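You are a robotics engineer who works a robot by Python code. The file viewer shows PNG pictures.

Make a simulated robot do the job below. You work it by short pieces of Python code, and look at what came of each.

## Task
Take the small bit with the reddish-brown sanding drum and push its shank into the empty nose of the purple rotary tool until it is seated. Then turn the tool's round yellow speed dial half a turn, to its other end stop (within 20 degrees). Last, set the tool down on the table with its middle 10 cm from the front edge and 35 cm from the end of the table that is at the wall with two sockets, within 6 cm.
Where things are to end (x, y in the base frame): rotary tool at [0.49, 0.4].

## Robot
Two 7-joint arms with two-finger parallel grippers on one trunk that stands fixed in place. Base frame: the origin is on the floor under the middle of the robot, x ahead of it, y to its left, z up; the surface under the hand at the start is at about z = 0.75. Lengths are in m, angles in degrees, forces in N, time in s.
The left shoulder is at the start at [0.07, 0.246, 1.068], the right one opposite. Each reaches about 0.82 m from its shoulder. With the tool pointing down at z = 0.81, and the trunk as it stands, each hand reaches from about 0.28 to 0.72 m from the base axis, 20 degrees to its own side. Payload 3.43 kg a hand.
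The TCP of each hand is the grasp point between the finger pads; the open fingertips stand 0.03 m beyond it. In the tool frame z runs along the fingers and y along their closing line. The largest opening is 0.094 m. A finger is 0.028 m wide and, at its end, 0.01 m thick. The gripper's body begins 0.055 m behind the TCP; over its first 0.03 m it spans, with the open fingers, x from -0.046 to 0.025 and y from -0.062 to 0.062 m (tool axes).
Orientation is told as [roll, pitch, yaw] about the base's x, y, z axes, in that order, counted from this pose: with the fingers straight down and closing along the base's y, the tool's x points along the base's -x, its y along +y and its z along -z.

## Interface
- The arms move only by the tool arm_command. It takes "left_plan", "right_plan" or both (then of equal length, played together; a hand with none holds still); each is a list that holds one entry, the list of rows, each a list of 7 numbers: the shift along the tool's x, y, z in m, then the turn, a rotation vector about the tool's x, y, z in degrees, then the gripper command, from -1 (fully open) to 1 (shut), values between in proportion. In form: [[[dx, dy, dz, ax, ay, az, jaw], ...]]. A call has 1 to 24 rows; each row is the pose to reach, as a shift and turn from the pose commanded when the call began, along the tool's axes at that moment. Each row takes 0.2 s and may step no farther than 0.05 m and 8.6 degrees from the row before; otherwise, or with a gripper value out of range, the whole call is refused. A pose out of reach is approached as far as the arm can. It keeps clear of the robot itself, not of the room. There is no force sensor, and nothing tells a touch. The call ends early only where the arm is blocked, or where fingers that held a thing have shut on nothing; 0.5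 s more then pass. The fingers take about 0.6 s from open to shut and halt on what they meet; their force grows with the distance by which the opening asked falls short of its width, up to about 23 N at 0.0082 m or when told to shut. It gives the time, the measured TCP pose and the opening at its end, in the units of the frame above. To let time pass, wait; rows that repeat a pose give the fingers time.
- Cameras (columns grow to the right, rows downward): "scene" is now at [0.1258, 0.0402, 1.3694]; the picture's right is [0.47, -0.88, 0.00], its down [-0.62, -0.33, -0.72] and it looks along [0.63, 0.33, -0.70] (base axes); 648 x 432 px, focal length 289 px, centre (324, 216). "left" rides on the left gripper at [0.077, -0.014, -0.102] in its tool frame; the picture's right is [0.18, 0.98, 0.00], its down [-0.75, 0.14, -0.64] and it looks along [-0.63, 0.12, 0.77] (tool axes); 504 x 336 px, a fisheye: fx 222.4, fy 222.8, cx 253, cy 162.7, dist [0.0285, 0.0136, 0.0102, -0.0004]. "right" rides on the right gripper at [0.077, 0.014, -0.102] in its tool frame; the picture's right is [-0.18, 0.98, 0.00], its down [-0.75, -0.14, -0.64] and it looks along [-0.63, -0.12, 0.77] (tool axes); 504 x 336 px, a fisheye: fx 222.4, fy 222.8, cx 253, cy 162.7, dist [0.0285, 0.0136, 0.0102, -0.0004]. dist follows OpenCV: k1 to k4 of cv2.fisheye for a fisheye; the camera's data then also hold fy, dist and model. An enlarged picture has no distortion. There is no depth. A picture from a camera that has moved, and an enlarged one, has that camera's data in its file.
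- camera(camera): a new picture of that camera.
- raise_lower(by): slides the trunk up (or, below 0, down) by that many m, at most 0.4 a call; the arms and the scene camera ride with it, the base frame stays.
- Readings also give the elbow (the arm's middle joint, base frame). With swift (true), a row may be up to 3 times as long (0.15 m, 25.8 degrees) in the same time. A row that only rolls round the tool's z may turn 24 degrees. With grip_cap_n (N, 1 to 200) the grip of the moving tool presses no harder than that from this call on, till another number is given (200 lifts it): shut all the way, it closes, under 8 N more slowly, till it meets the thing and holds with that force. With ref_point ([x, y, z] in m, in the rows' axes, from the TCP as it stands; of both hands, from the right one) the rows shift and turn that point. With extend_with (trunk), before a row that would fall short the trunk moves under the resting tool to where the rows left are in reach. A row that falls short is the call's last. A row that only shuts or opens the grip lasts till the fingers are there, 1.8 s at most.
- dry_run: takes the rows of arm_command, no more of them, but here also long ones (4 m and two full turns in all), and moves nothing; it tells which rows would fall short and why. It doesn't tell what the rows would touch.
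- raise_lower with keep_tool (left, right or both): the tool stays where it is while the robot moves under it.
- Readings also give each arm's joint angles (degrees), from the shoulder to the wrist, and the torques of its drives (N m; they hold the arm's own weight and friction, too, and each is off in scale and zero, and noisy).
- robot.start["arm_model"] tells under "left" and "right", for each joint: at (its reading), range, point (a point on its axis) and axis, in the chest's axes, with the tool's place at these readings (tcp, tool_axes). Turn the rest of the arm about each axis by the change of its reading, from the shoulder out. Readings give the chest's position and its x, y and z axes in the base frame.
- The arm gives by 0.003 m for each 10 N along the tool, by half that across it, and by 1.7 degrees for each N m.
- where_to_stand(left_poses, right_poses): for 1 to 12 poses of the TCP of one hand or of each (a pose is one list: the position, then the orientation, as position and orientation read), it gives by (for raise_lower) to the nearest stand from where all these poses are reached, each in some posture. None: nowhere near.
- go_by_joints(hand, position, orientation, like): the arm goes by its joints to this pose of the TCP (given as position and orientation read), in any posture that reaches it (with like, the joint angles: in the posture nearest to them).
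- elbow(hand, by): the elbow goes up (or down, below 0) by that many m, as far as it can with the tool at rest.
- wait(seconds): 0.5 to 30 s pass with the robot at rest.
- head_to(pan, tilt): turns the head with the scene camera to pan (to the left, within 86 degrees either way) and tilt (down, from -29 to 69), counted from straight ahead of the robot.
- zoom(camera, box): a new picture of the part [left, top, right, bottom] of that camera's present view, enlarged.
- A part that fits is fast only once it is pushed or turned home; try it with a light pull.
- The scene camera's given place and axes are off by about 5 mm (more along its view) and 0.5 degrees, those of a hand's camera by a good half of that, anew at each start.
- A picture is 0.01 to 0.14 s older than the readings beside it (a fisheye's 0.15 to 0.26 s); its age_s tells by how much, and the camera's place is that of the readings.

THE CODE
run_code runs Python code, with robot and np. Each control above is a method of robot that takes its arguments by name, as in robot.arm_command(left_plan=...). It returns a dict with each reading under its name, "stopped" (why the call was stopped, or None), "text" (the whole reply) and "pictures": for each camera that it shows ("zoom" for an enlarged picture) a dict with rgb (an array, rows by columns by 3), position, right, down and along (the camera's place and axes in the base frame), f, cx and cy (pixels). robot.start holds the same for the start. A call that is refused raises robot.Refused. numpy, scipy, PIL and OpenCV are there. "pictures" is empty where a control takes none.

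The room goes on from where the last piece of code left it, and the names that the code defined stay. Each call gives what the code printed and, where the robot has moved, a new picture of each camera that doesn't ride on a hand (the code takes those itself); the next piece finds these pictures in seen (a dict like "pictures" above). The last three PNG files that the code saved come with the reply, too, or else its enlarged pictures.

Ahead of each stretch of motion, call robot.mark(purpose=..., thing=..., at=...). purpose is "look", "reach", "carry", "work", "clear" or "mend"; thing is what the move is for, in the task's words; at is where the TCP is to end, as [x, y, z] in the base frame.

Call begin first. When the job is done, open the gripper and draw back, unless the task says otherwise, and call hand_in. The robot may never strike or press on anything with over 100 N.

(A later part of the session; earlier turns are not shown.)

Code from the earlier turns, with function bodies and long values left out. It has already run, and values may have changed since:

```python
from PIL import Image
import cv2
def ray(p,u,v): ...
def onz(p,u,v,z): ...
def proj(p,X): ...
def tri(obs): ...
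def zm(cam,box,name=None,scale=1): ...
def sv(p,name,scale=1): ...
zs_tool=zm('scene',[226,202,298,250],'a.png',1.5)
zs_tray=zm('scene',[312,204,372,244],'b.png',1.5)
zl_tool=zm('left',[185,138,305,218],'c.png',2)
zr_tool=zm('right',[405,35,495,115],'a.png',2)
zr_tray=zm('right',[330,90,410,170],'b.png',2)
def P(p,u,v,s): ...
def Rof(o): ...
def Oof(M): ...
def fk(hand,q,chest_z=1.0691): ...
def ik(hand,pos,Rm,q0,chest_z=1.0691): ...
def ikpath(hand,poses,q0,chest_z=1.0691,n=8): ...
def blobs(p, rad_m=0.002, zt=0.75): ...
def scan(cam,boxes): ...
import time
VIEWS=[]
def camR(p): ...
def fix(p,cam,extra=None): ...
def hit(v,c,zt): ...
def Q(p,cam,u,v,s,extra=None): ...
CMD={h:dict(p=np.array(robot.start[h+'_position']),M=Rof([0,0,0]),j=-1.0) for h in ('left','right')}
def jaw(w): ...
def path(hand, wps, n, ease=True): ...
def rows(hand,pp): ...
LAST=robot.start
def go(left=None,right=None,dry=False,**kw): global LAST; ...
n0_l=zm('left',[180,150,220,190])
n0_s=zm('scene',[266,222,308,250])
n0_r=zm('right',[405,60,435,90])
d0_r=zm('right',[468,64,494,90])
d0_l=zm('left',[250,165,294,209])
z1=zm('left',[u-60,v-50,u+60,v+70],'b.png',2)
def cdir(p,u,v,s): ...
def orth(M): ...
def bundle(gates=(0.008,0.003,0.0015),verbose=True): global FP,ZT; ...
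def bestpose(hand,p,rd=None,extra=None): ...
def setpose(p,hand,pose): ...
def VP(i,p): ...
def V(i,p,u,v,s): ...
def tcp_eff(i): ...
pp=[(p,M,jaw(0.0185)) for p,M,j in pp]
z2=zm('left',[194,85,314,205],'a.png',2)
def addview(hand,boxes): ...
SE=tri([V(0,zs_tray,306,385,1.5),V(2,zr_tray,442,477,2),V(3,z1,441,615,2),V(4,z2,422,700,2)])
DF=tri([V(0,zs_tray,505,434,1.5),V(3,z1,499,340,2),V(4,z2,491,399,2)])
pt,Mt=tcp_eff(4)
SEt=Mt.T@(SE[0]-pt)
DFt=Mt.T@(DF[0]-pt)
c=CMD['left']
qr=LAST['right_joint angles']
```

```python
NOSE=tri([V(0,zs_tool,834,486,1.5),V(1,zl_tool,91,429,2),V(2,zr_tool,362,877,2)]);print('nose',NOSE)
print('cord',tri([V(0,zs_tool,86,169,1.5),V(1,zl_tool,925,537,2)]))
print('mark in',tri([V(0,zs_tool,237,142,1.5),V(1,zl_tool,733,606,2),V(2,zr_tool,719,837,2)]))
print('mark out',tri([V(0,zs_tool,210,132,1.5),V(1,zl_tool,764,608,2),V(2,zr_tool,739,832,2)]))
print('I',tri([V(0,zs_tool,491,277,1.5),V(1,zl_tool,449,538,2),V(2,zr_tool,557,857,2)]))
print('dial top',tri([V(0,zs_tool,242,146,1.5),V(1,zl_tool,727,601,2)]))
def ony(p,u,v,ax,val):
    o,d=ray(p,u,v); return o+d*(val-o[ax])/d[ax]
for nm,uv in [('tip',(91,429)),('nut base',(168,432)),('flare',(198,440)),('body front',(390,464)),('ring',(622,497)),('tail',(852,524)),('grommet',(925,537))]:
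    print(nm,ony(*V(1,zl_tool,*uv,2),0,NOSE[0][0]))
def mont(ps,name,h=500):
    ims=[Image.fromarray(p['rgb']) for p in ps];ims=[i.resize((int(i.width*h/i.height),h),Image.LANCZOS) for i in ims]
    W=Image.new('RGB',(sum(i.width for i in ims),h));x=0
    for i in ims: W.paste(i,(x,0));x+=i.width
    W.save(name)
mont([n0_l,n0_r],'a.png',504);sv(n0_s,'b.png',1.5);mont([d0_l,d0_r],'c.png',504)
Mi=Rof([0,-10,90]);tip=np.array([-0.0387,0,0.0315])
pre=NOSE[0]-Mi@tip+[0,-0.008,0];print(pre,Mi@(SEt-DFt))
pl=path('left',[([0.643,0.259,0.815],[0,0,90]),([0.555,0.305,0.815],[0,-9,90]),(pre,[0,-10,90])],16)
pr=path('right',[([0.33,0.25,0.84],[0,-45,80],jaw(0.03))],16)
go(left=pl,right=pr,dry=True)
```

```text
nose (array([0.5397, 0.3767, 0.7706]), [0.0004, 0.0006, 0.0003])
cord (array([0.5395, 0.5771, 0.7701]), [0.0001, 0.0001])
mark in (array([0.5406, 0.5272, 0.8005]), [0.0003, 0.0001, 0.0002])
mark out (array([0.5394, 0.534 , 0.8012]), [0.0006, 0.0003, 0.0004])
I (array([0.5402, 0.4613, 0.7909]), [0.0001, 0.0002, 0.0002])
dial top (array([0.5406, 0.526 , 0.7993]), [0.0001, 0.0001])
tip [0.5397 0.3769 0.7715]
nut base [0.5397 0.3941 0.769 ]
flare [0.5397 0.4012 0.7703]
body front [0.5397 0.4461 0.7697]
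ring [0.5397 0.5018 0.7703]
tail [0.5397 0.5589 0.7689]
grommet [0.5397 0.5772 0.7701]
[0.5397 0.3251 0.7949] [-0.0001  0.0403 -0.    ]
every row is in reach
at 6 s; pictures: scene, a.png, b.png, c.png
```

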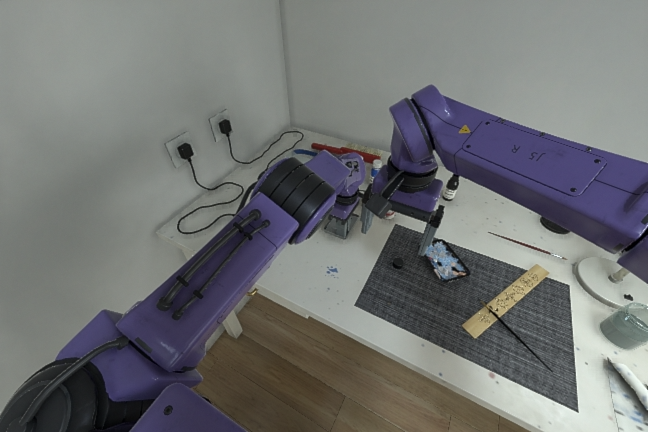

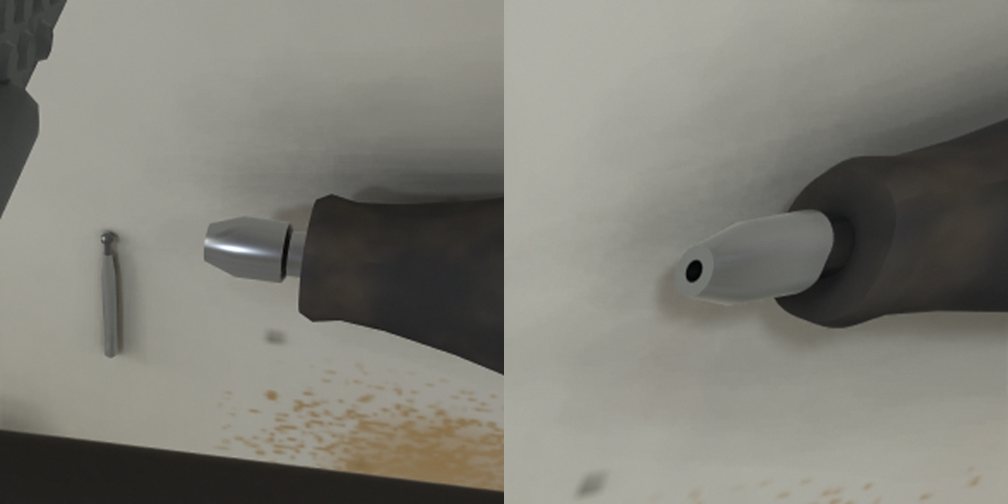

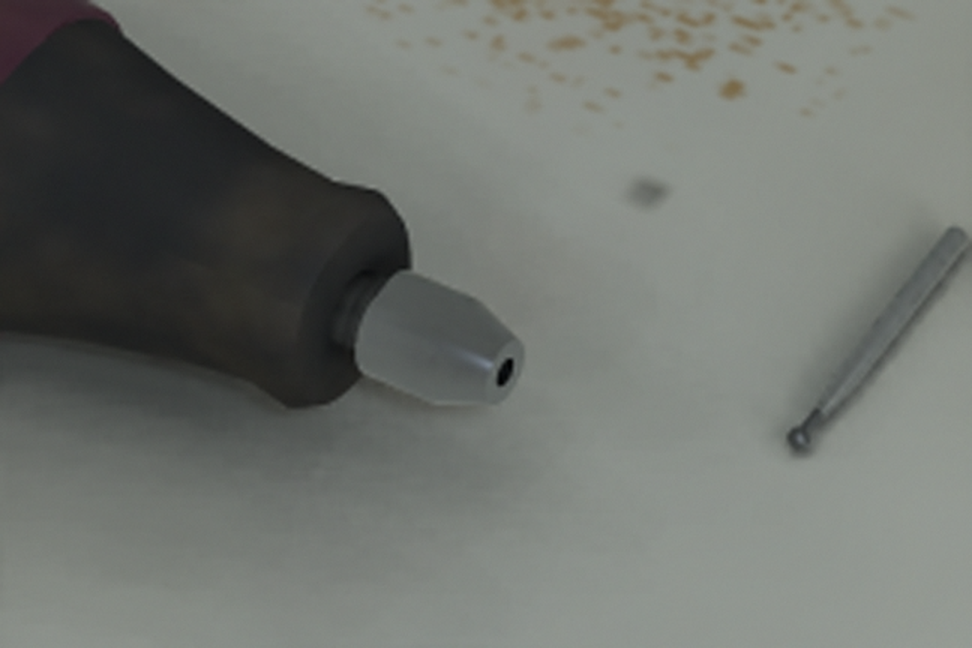

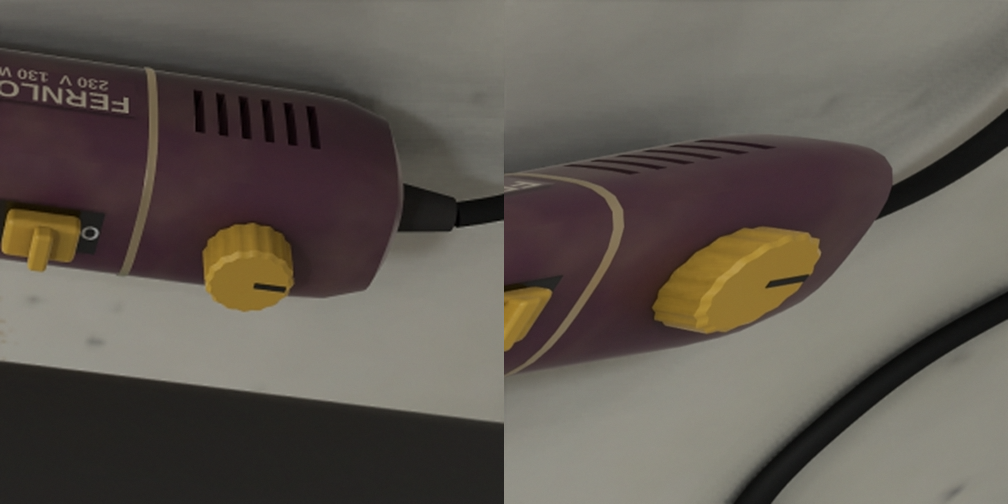

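```python
robot.mark(purpose='carry',thing='small bit with the reddish-brown sanding drum',at=[float(a) for a in pre])
go(left=pl,right=pr)
z4=zm('left',[194,105,314,225],'a.png',2)
R2=robot.camera(camera='right')['pictures']['right']; sv(R2,'b.png',2)
u,v=proj(fix(R2,'right'),NOSE[0]+[0,-0.008,0]);print(u,v)
RB=[u-22,v-22,u+22,v+22]
r4=zm('right',RB,'c.png',2)
```

```text
left cmd [0.5397 0.3251 0.7949] [  0. -10.  90.] meas [0.5392, 0.3254, 0.7948] [0.2, -9.8, 89.9] open 0.0107 
  q [126.7, -10.7, -16.9, 91.2, 27.8, -44.5, 86.8] tau [10.12, -0.08, -3.78, -7.14, 0.02, -0.18, 0.04]
right cmd [0.33 0.25 0.84] [  0. -45.  80.] meas [0.3314, 0.2506, 0.8403] [0.0, -45.0, 80.0] open 0.0315 
  q [81.0, -1.1, 81.2, 100.7, 42.4, 50.3, -158.6] tau [10.76, -2.12, 5.81, 1.58, -0.39, -0.56, -0.1]
stopped None clock 10.0 chest [0.0011, -0.0002, 1.0682]
139.33454143276134 139.89110734487033
at 10 s; pictures: scene, a.png, b.png, c.png
```

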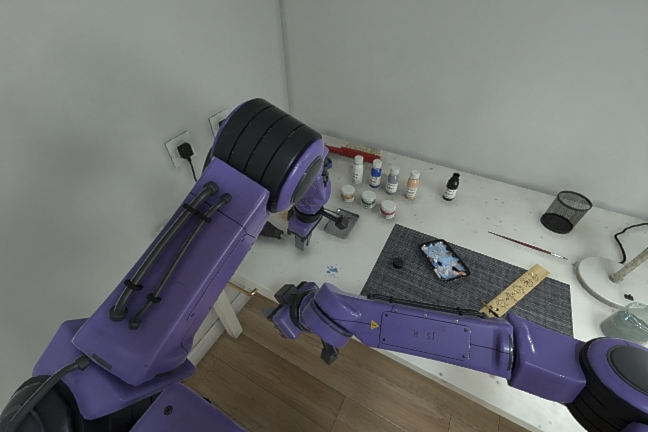

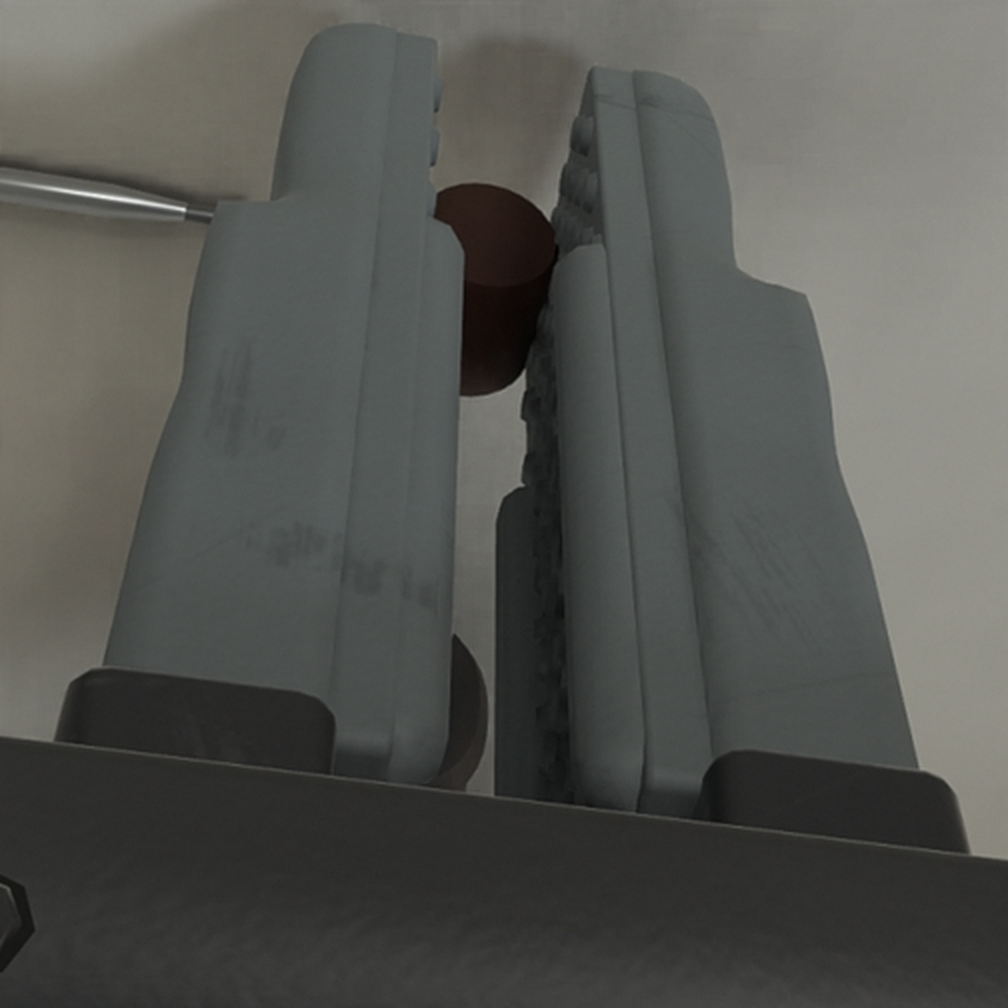

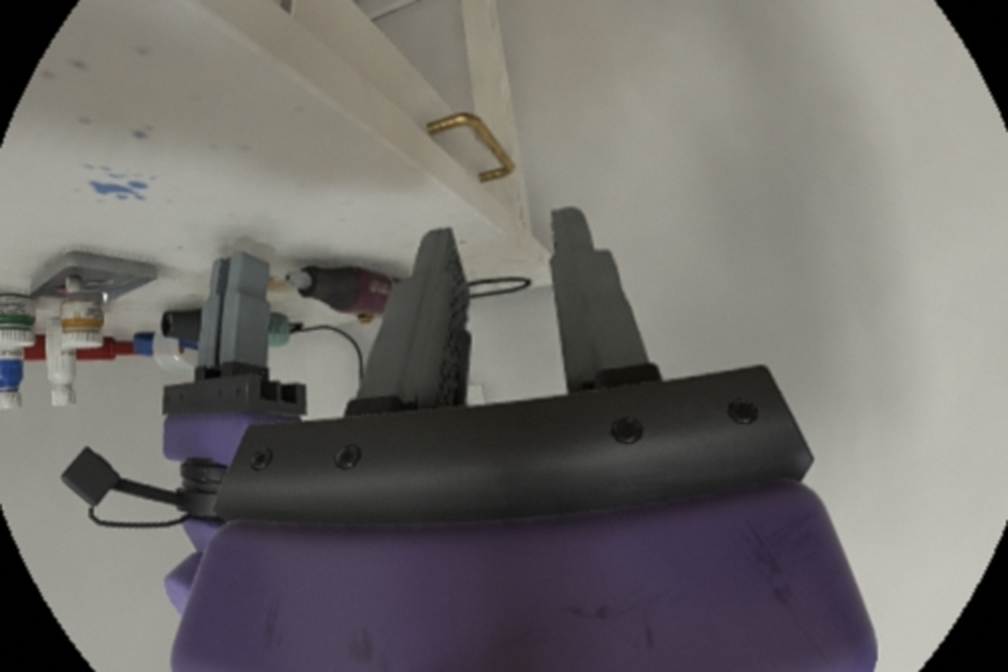

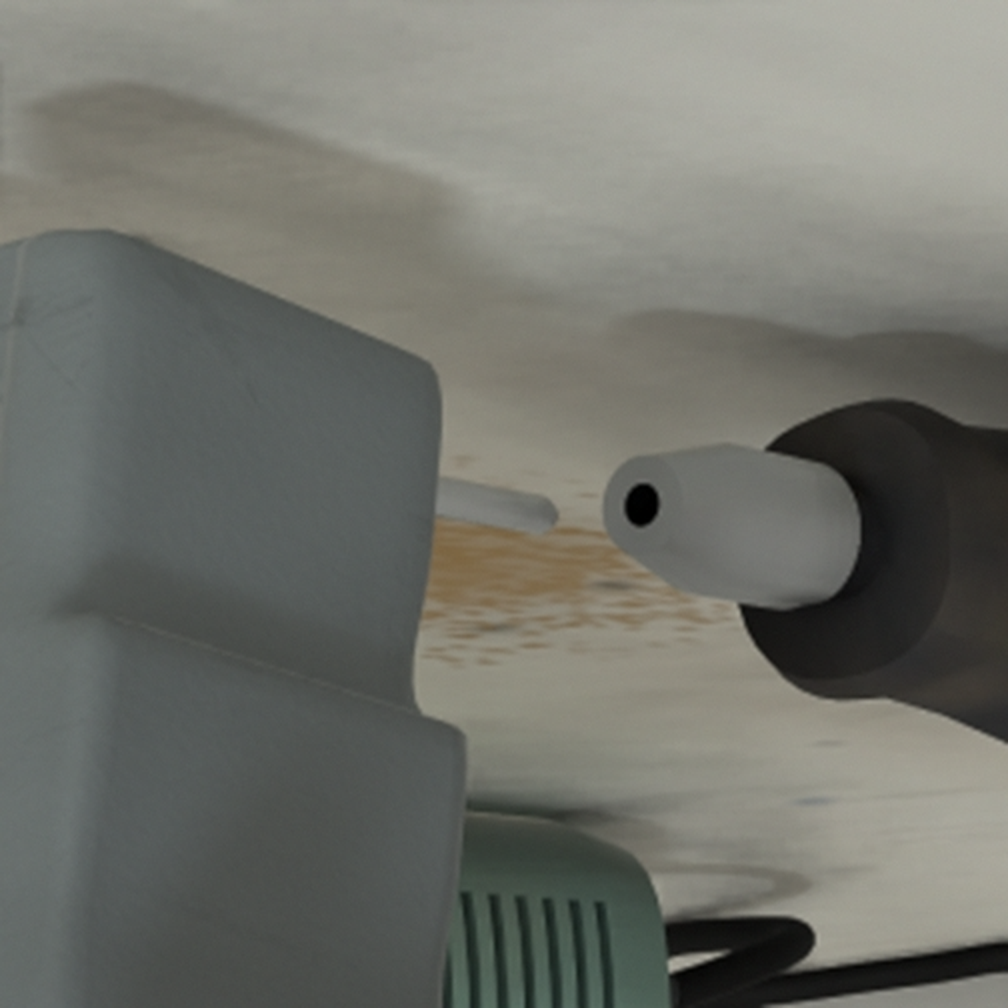

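```python
SB=[270,222,312,250]
s4=zm('scene',SB,'a.png',2)
s4b=zm('scene',[280,230,301,244],'b.png',1.5)
```

```text
at 10 s; pictures: a.png, b.png
```

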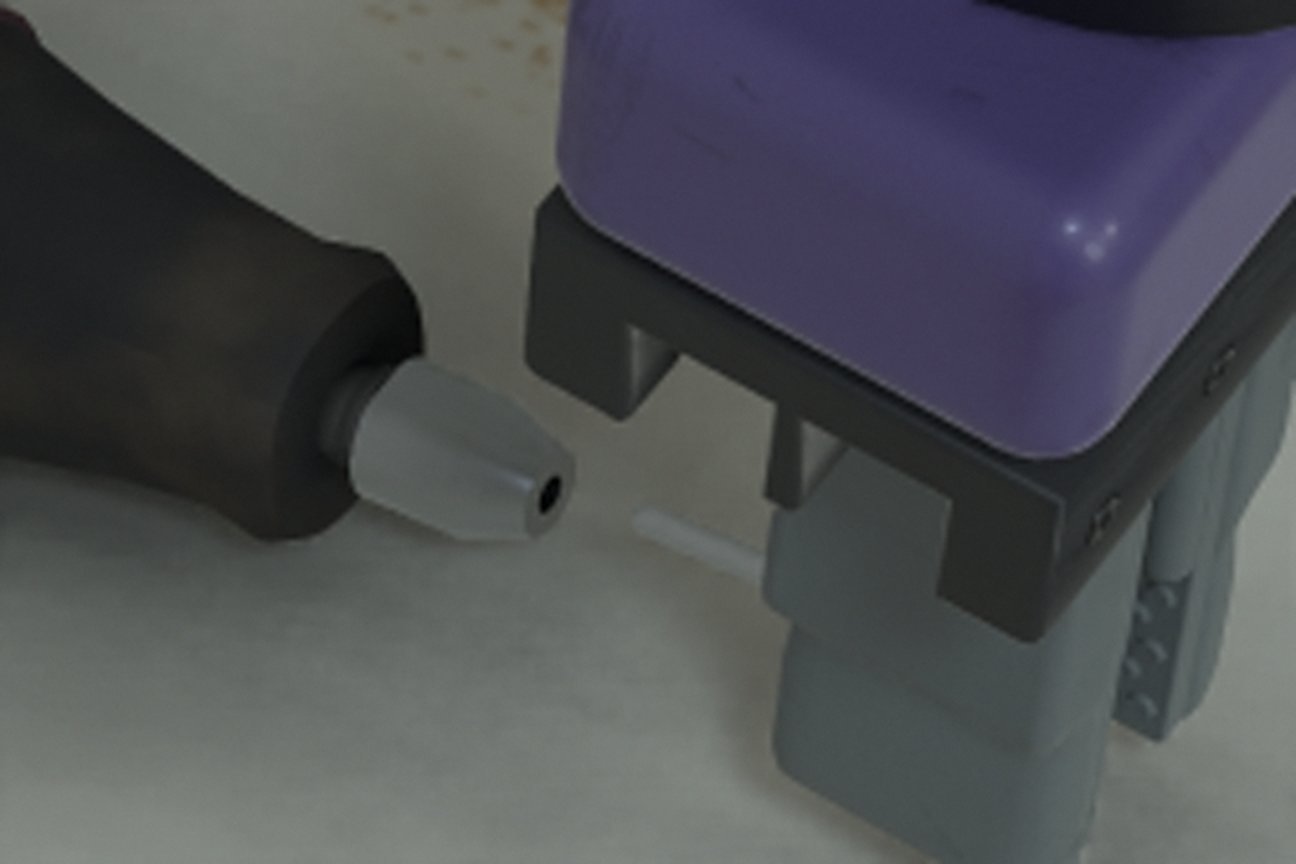

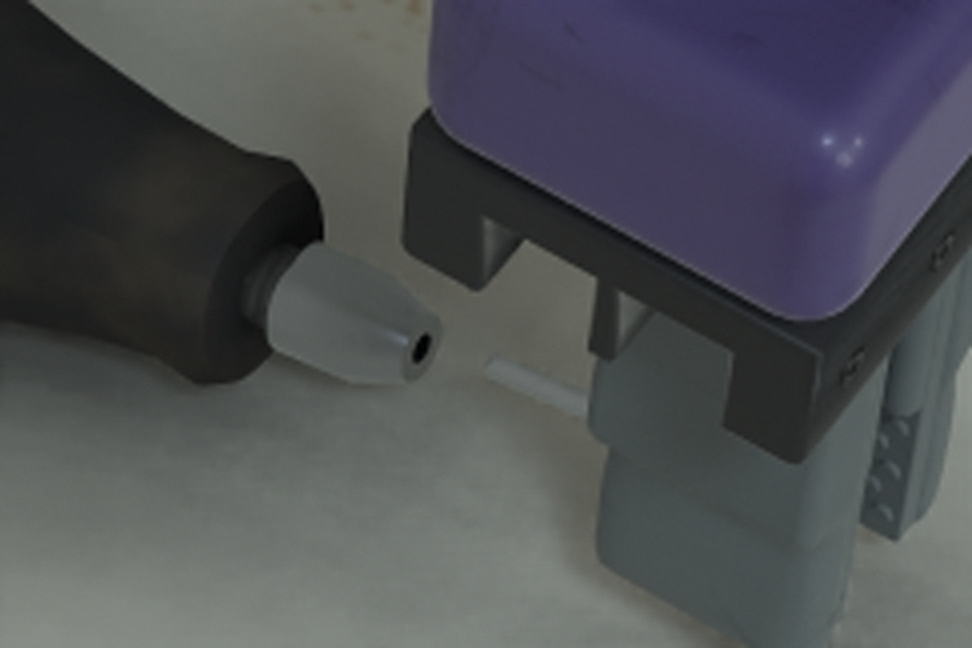

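```python
def zavg(cam,box,n=4):
    ps=[zm(cam,box) for _ in range(n)];p=dict(ps[0]);p['rgb']=np.mean([q['rgb'].astype(np.float32) for q in ps],0);return p
def crop(p,u0,v0,w,h,s,name,lines=(),stretch=True):
    a=np.asarray(p['rgb'],np.float32)[v0:v0+h,u0:u0+w]
    if stretch: lo,hi=np.percentile(a,3),np.percentile(a,99.8);a=(a-lo)/(hi-lo)*255
    a=np.clip(cv2.resize(a,None,fx=s,fy=s,interpolation=cv2.INTER_CUBIC),0,255).astype(np.uint8).copy()
    for pts,col in lines:
        for q in pts: cv2.circle(a,(int(round((q[0]-u0+.5)*s-.5)),int(round((q[1]-v0+.5)*s-.5))),1,col,-1)
    Image.fromarray(a).save(name)
    return lambda u,v:(u0+(u+.5)/s-.5,v0+(v+.5)/s-.5)
def darkc(p,u,v,r=13):
    g=np.asarray(p['rgb'],np.float32).mean(2);Y,X=np.mgrid[:g.shape[0],:g.shape[1]];m=(X-u)**2+(Y-v)**2<r*r
    t=(np.percentile(g[m],5)+np.percentile(g[m],80))/2;w=np.clip(t-g,0,None)*m;return (X*w).sum()/w.sum(),(Y*w).sum()/w.sum()
def anchor(p,cam,uv,X):
    q=fix(p,cam);d=np.array(uv)-proj(q,X);q['cx']+=d[0];q['cy']+=d[1];return q
N=NOSE[0]
s4=zavg('scene',SB);r4=zavg('right',RB)
hs=darkc(s4,274,247);hr=darkc(r4,321,252,15);print(hs,hr)
As=anchor(s4,'scene',hs,N);Ar=anchor(r4,'right',hr,N)
ax=[N+[0,t,0] for t in np.arange(-0.025,0.02,0.002)]
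fs=crop(s4,240,205,160,110,6,'a.png',[([proj(As,x) for x in ax],(255,0,0))])
fr=crop(r4,205,200,160,110,6,'b.png',[([proj(Ar,x) for x in ax],(255,0,0))])
```

```text
(np.float64(274.41908158850356), np.float64(246.76834879789874)) (np.float64(320.5695206566921), np.float64(252.05167243876306))
at 10 s; pictures: a.png, b.png
```

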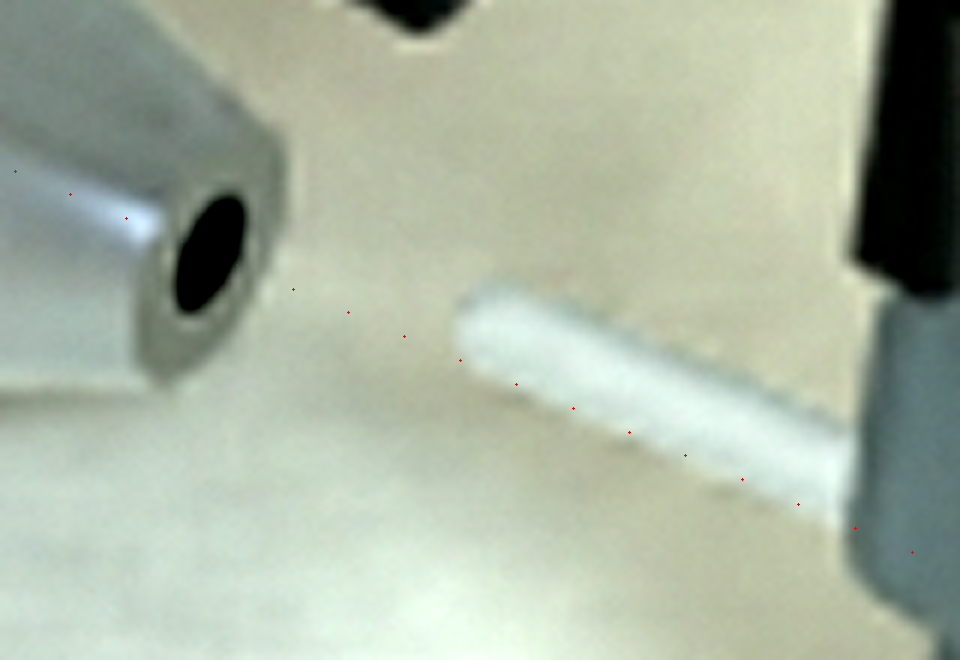

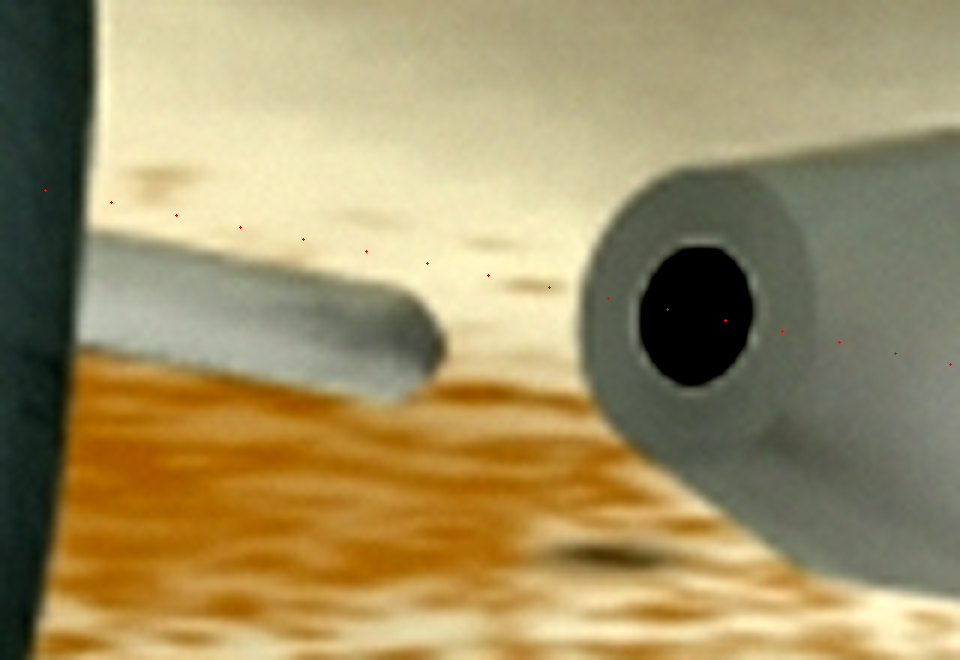

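```python
def offs(obs,N,a=np.array([0,1.,0])):
    A=[];b=[]
    for p,uv in obs:
        o,d=ray(p,*uv);n=np.cross(d,a);n/=np.linalg.norm(n);A.append(n[[0,2]]);b.append(n@(o-N))
    return np.linalg.lstsq(np.array(A),np.array(b),rcond=None)[0]*1000,np.array(A).round(2),np.array(b)*1000
print(offs([(As,fs(540,347)),(Ar,fr(370,342))],N))
print(offs([(As,fs(820,466)),(Ar,fr(100,290))],N))
print((tri([(As,*fs(466,316)),(Ar,*fr(425,352))])[0]-N)*1000)
# cross-check with the left camera: flare edge of the tool
pose=bestpose('left',z4);q=fix(setpose(z4,'left',pose),'left');print(pose[0],Oof(pose[1]))
print('model tip',(pose[0]+pose[1]@tip-N)*1000)
```

```text
(array([-0.2273,  2.5881]), array([[0.82, 0.57],
       [0.32, 0.95]]), array([1.2784, 2.3789]))
(array([-0.1756,  2.5003]), array([[0.82, 0.57],
       [0.32, 0.95]]), array([1.2713, 2.3121]))
[-0.2828 -9.6254  2.6155]
[0.5397 0.3253 0.795 ] [ 0.2752 -9.7011 89.9122]
model tip [-0.1661 -7.8933 -0.1853]
at 10 s; pictures: none, as the robot has not moved
```

```python
def rel(hand,d,n,o=None,j=None,ease=True): return path(hand,[(CMD[hand]['p']+np.array(d),o,j)],n,ease)
t=CMD['left']['p']+[0.0002,0.0075,-0.00255]
robot.mark(purpose='carry',thing='small bit with the reddish-brown sanding drum',at=[float(a) for a in t])
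go(left=rel('left',[0.0002,0.0075,-0.00255],2))
def look_ins():
    global s5,r5,As,Ar,fs,fr
    s5=zavg('scene',SB);r5=zavg('right',RB)
    # follow the nose by its nut (template match with the first pictures)
    def shift(a,b,box):
        x0,y0,x1,y1=box;T=a['rgb'].mean(2)[y0:y1,x0:x1].astype(np.float32);C=cv2.matchTemplate(b['rgb'].mean(2).astype(np.float32),T,cv2.TM_CCOEFF_NORMED)
        i,j=np.unravel_index(np.argmax(C),C.shape);i=min(max(i,1),C.shape[0]-2);j=min(max(j,1),C.shape[1]-2)
        di=0.5*(C[i-1,j]-C[i+1,j])/(C[i-1,j]-2*C[i,j]+C[i+1,j]);dj=0.5*(C[i,j-1]-C[i,j+1])/(C[i,j-1]-2*C[i,j]+C[i,j+1])
        return np.array([j+dj-x0,i+di-y0]),C[i,j]
    ds,c1=shift(s4,s5,(100,115,235,285));dr,c2=shift(r4,r5,(355,190,450,360));bs,c3=shift(s4,s5,(170,2,260,50));br,c4=shift(r4,r5,(345,445,420,500))
    print('nose shift px',ds,dr,'background',bs,br,np.round([c1,c2,c3,c4],2))
    As=anchor(s5,'scene',hs+ds,N);Ar=anchor(r5,'right',hr+dr,N)
    fs=crop(s5,200,195,160,110,6,'a.png',[([proj(As,x) for x in ax],(255,0,0))])
    fr=crop(r5,230,200,160,110,6,'b.png',[([proj(Ar,x) for x in ax],(255,0,0))])
look_ins()
```

```text
left cmd [0.5399 0.3326 0.7924] [  0. -10.  90.] meas [0.5381, 0.3325, 0.7936] [0.2, -9.8, 89.9] open 0.0107 
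  q [126.2, -9.7, -17.3, 90.9, 27.5, -44.1, 85.9] tau [10.16, 0.52, -3.94, -6.75, -0.04, -0.09, 0.03]
stopped None clock 10.9 chest [0.0011, -0.0001, 1.0682]
nose shift px [-0.5013 -0.1679] [-1.9233  3.9704] background [144.0232 250.703 ] [-3.2215  1.6582] [0.96 1.   0.4  0.99]
at 11 s; pictures: scene, a.png, b.png
```

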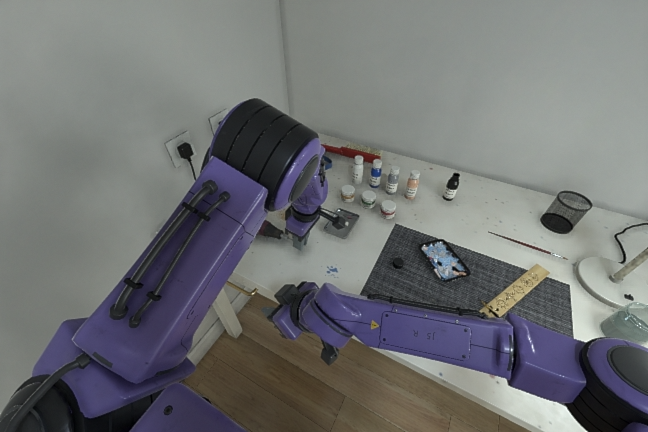

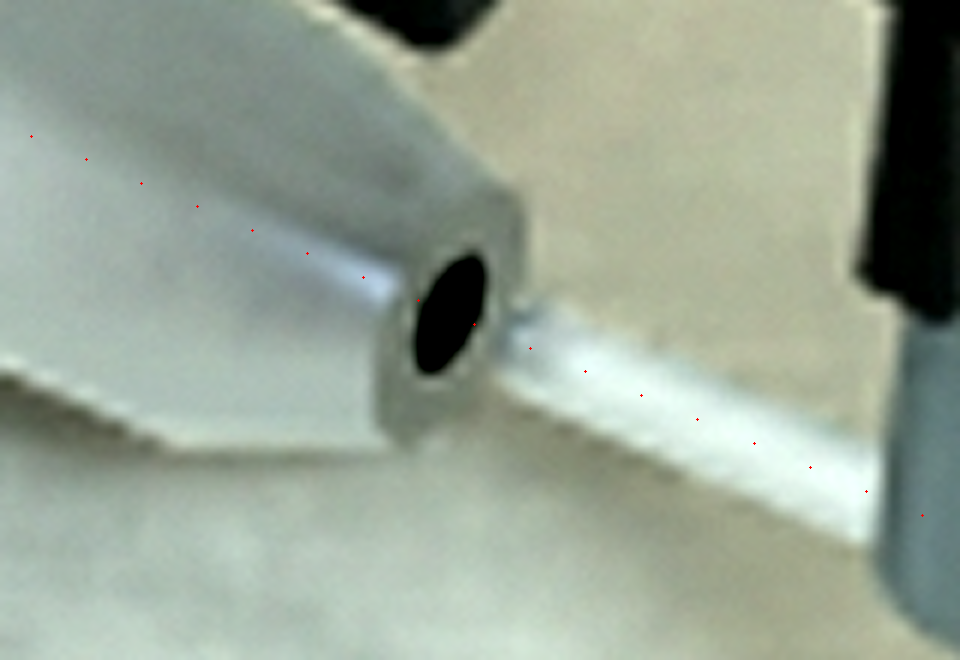

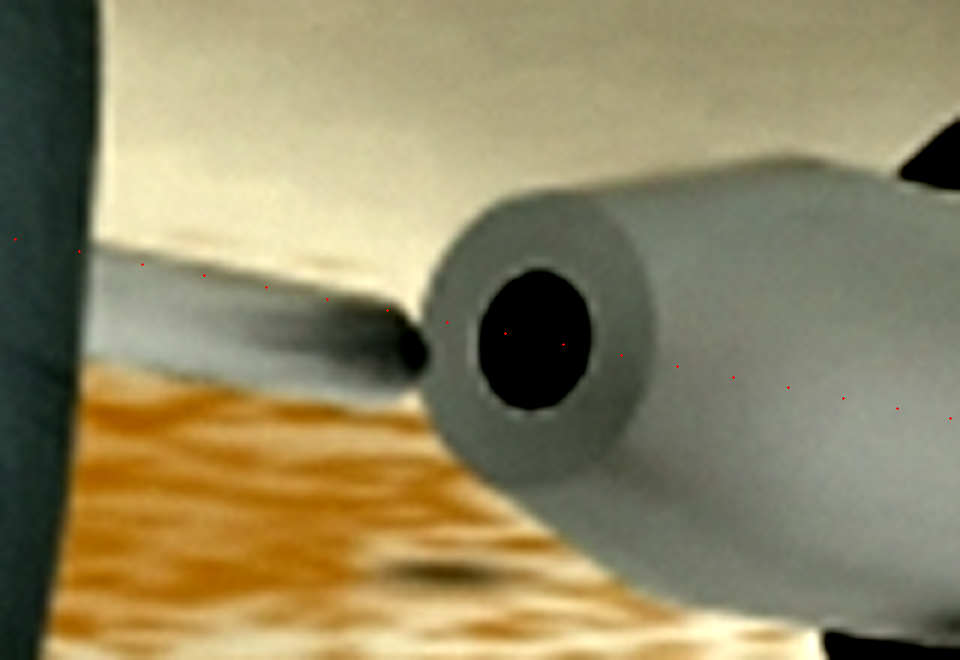

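```python
print(offs([(As,fs(830,479)),(Ar,fr(120,307))],N))
print(offs([(As,fs(600,382)),(Ar,fr(340,347))],N))
print((tri([(As,*fs(503,340)),(Ar,*fr(410,358))])[0]-N)*1000)
p=robot.camera(camera='left')['pictures']['left'];print(bestpose('left',p)[0],p['position']-z4['position'])
```

```text
(array([-1.3461,  1.785 ]), array([[0.83, 0.56],
       [0.32, 0.95]]), array([-0.1026,  1.2518]))
(array([-1.351 ,  1.7568]), array([[0.83, 0.56],
       [0.32, 0.95]]), array([-0.1227,  1.2233]))
[-0.0831 -3.2095  0.9536]
[0.5394 0.3329 0.7929] [-0.0001  0.0081 -0.0025]
at 11 s; pictures: none, as the robot has not moved
```

```python
time.sleep(0.6)
look_ins();print(r5['age_s'],s5['age_s']);print(robot.camera(camera='right')['text'])
```

```text
nose shift px [-0.5028 -0.1669] [-1.9227  3.9708] background [144.0053 250.6317] [-3.2197  1.6572] [0.96 1.   0.4  0.99]
0.245 0.103
taken
at 11 s; pictures: a.png, b.png
```

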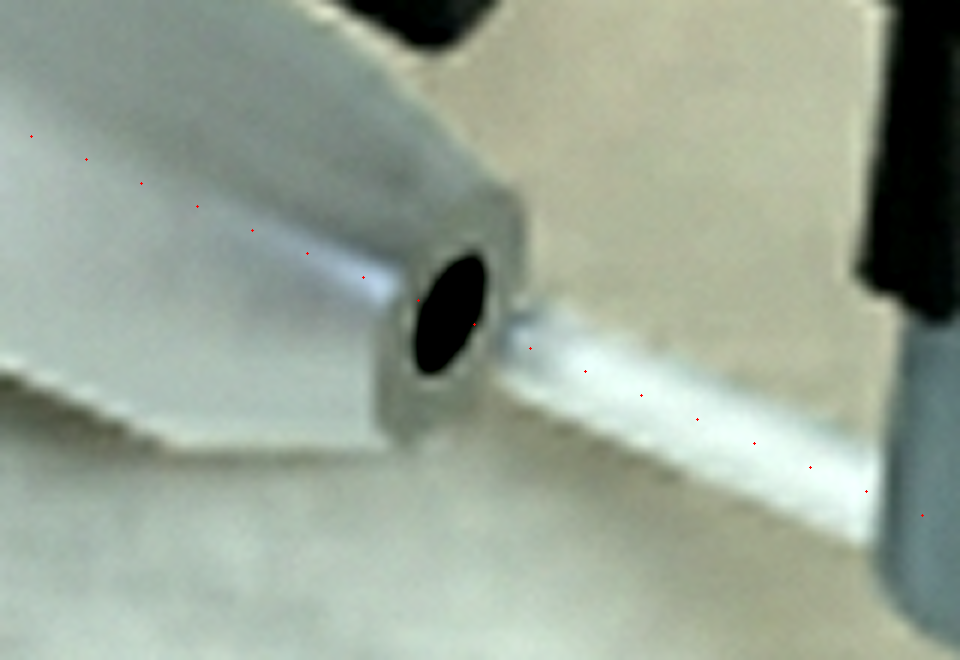

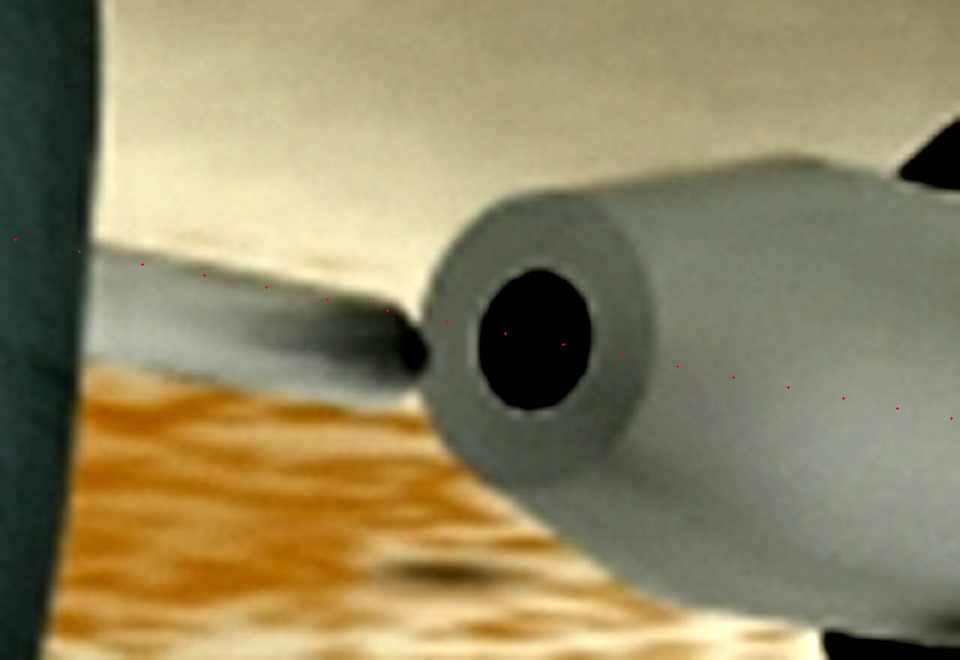

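```python
LAST=robot.wait(seconds=0.5);print(LAST['left_position'],LAST['left_joint torques'])
look_ins()
```

```text
[0.538, 0.3325, 0.7936] [10.39, 0.02, -3.58, -7.08, 0.01, -0.16, 0.05]
nose shift px [-0.5457 -0.1703] [-1.2407  3.9411] background [141.549 252.169] [-2.7887  1.6413] [0.95 1.   0.39 0.99]
at 11 s; pictures: scene, a.png, b.png
```

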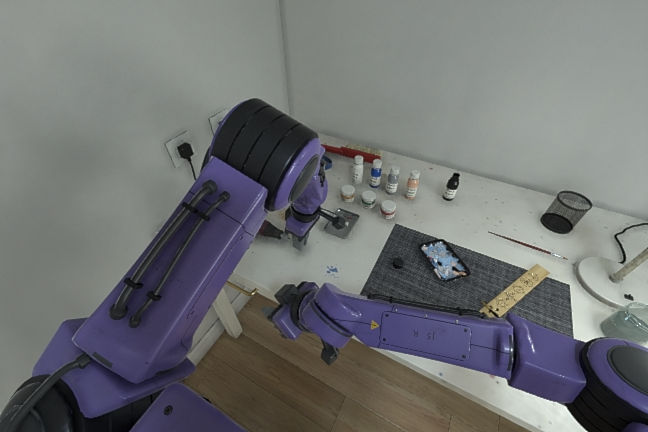

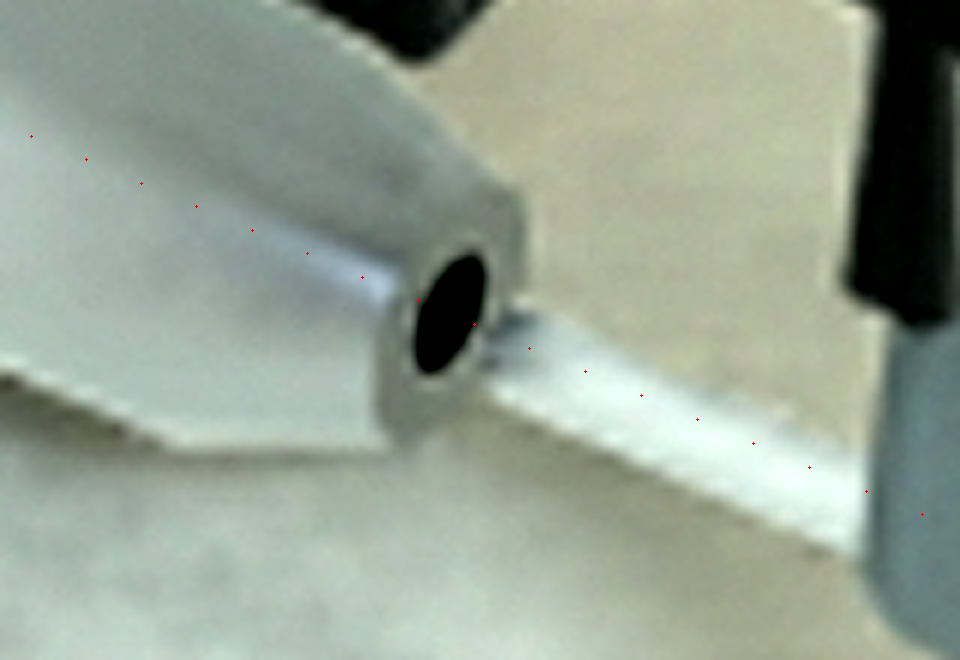

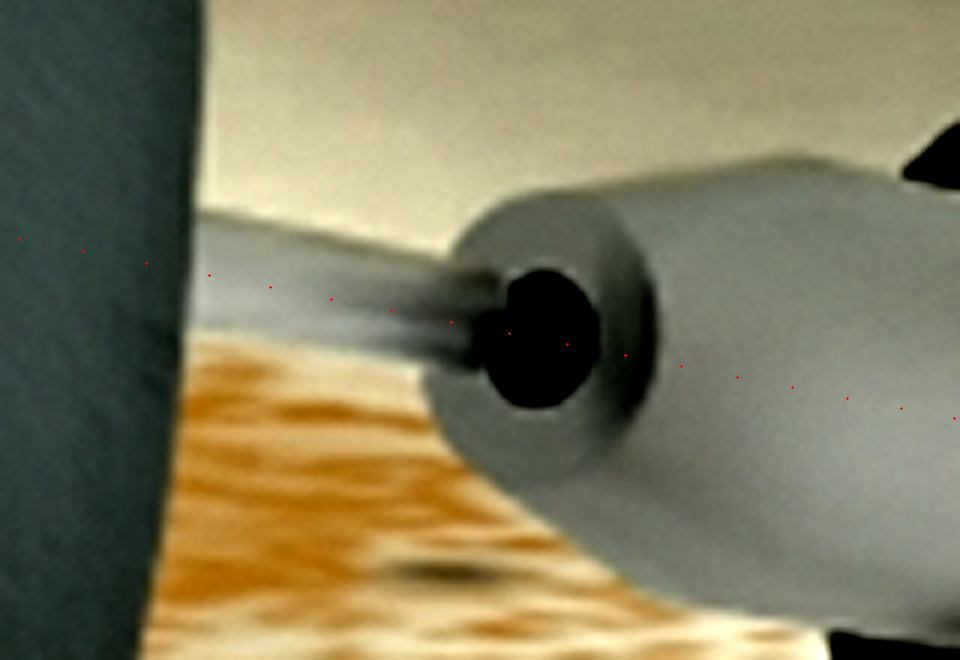

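```python
print(offs([(As,fs(830,493)),(Ar,fr(220,272.5))],N))
c=CMD['left'];P_PRE=c['p'].copy()
t=c['p']+[0.0006,0.011,0]
robot.mark(purpose='work',thing='push the shank into the nose of the rotary tool',at=[float(a) for a in t])
go(left=[(c['p']+[0.0006,y,0],c['M'],1.0) for y in (0.0005,0.002,0.004,0.0065,0.009,0.011)])
def settle():
    global LAST
    LAST=robot.wait(seconds=0.5)
    for h in ('left','right'): print(h,LAST[h+'_position'],LAST[h+'_orientation'],LAST[h+'_opening'],LAST[h+'_joint torques'])
settle()
r6=zm('right',RB,'a.png',2);s6=zm('scene',SB,'b.png',1.5);z6=zm('left',[194,105,314,225],'c.png',2)
```

```text
(array([-0.643 ,  0.0857]), array([[0.83, 0.56],
       [0.33, 0.94]]), array([-0.4824, -0.131 ]))
left cmd [0.5405 0.3436 0.7924] [  0. -10.  90.] meas [0.5392, 0.3445, 0.7932] [0.2, -9.7, 89.9] open 0.0107 
  q [125.7, -8.3, -17.9, 90.3, 27.1, -44.1, 84.9] tau [10.32, 0.54, -4.83, -7.36, -0.2, -0.15, 0.02]
stopped None clock 13.1 chest [0.0011, -0.0004, 1.0682]
left [0.5393, 0.3447, 0.7932] [0.2, -9.7, 89.9] 0.0107 [10.34, 0.2, -4.69, -6.95, -0.19, -0.12, 0.05]
right [0.3314, 0.2505, 0.8402] [0.1, -45.0, 80.0] 0.0315 [11.07, -2.6, 6.02, 1.46, -0.42, -0.52, -0.1]
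at 14 s; pictures: scene, a.png, b.png, c.png
```

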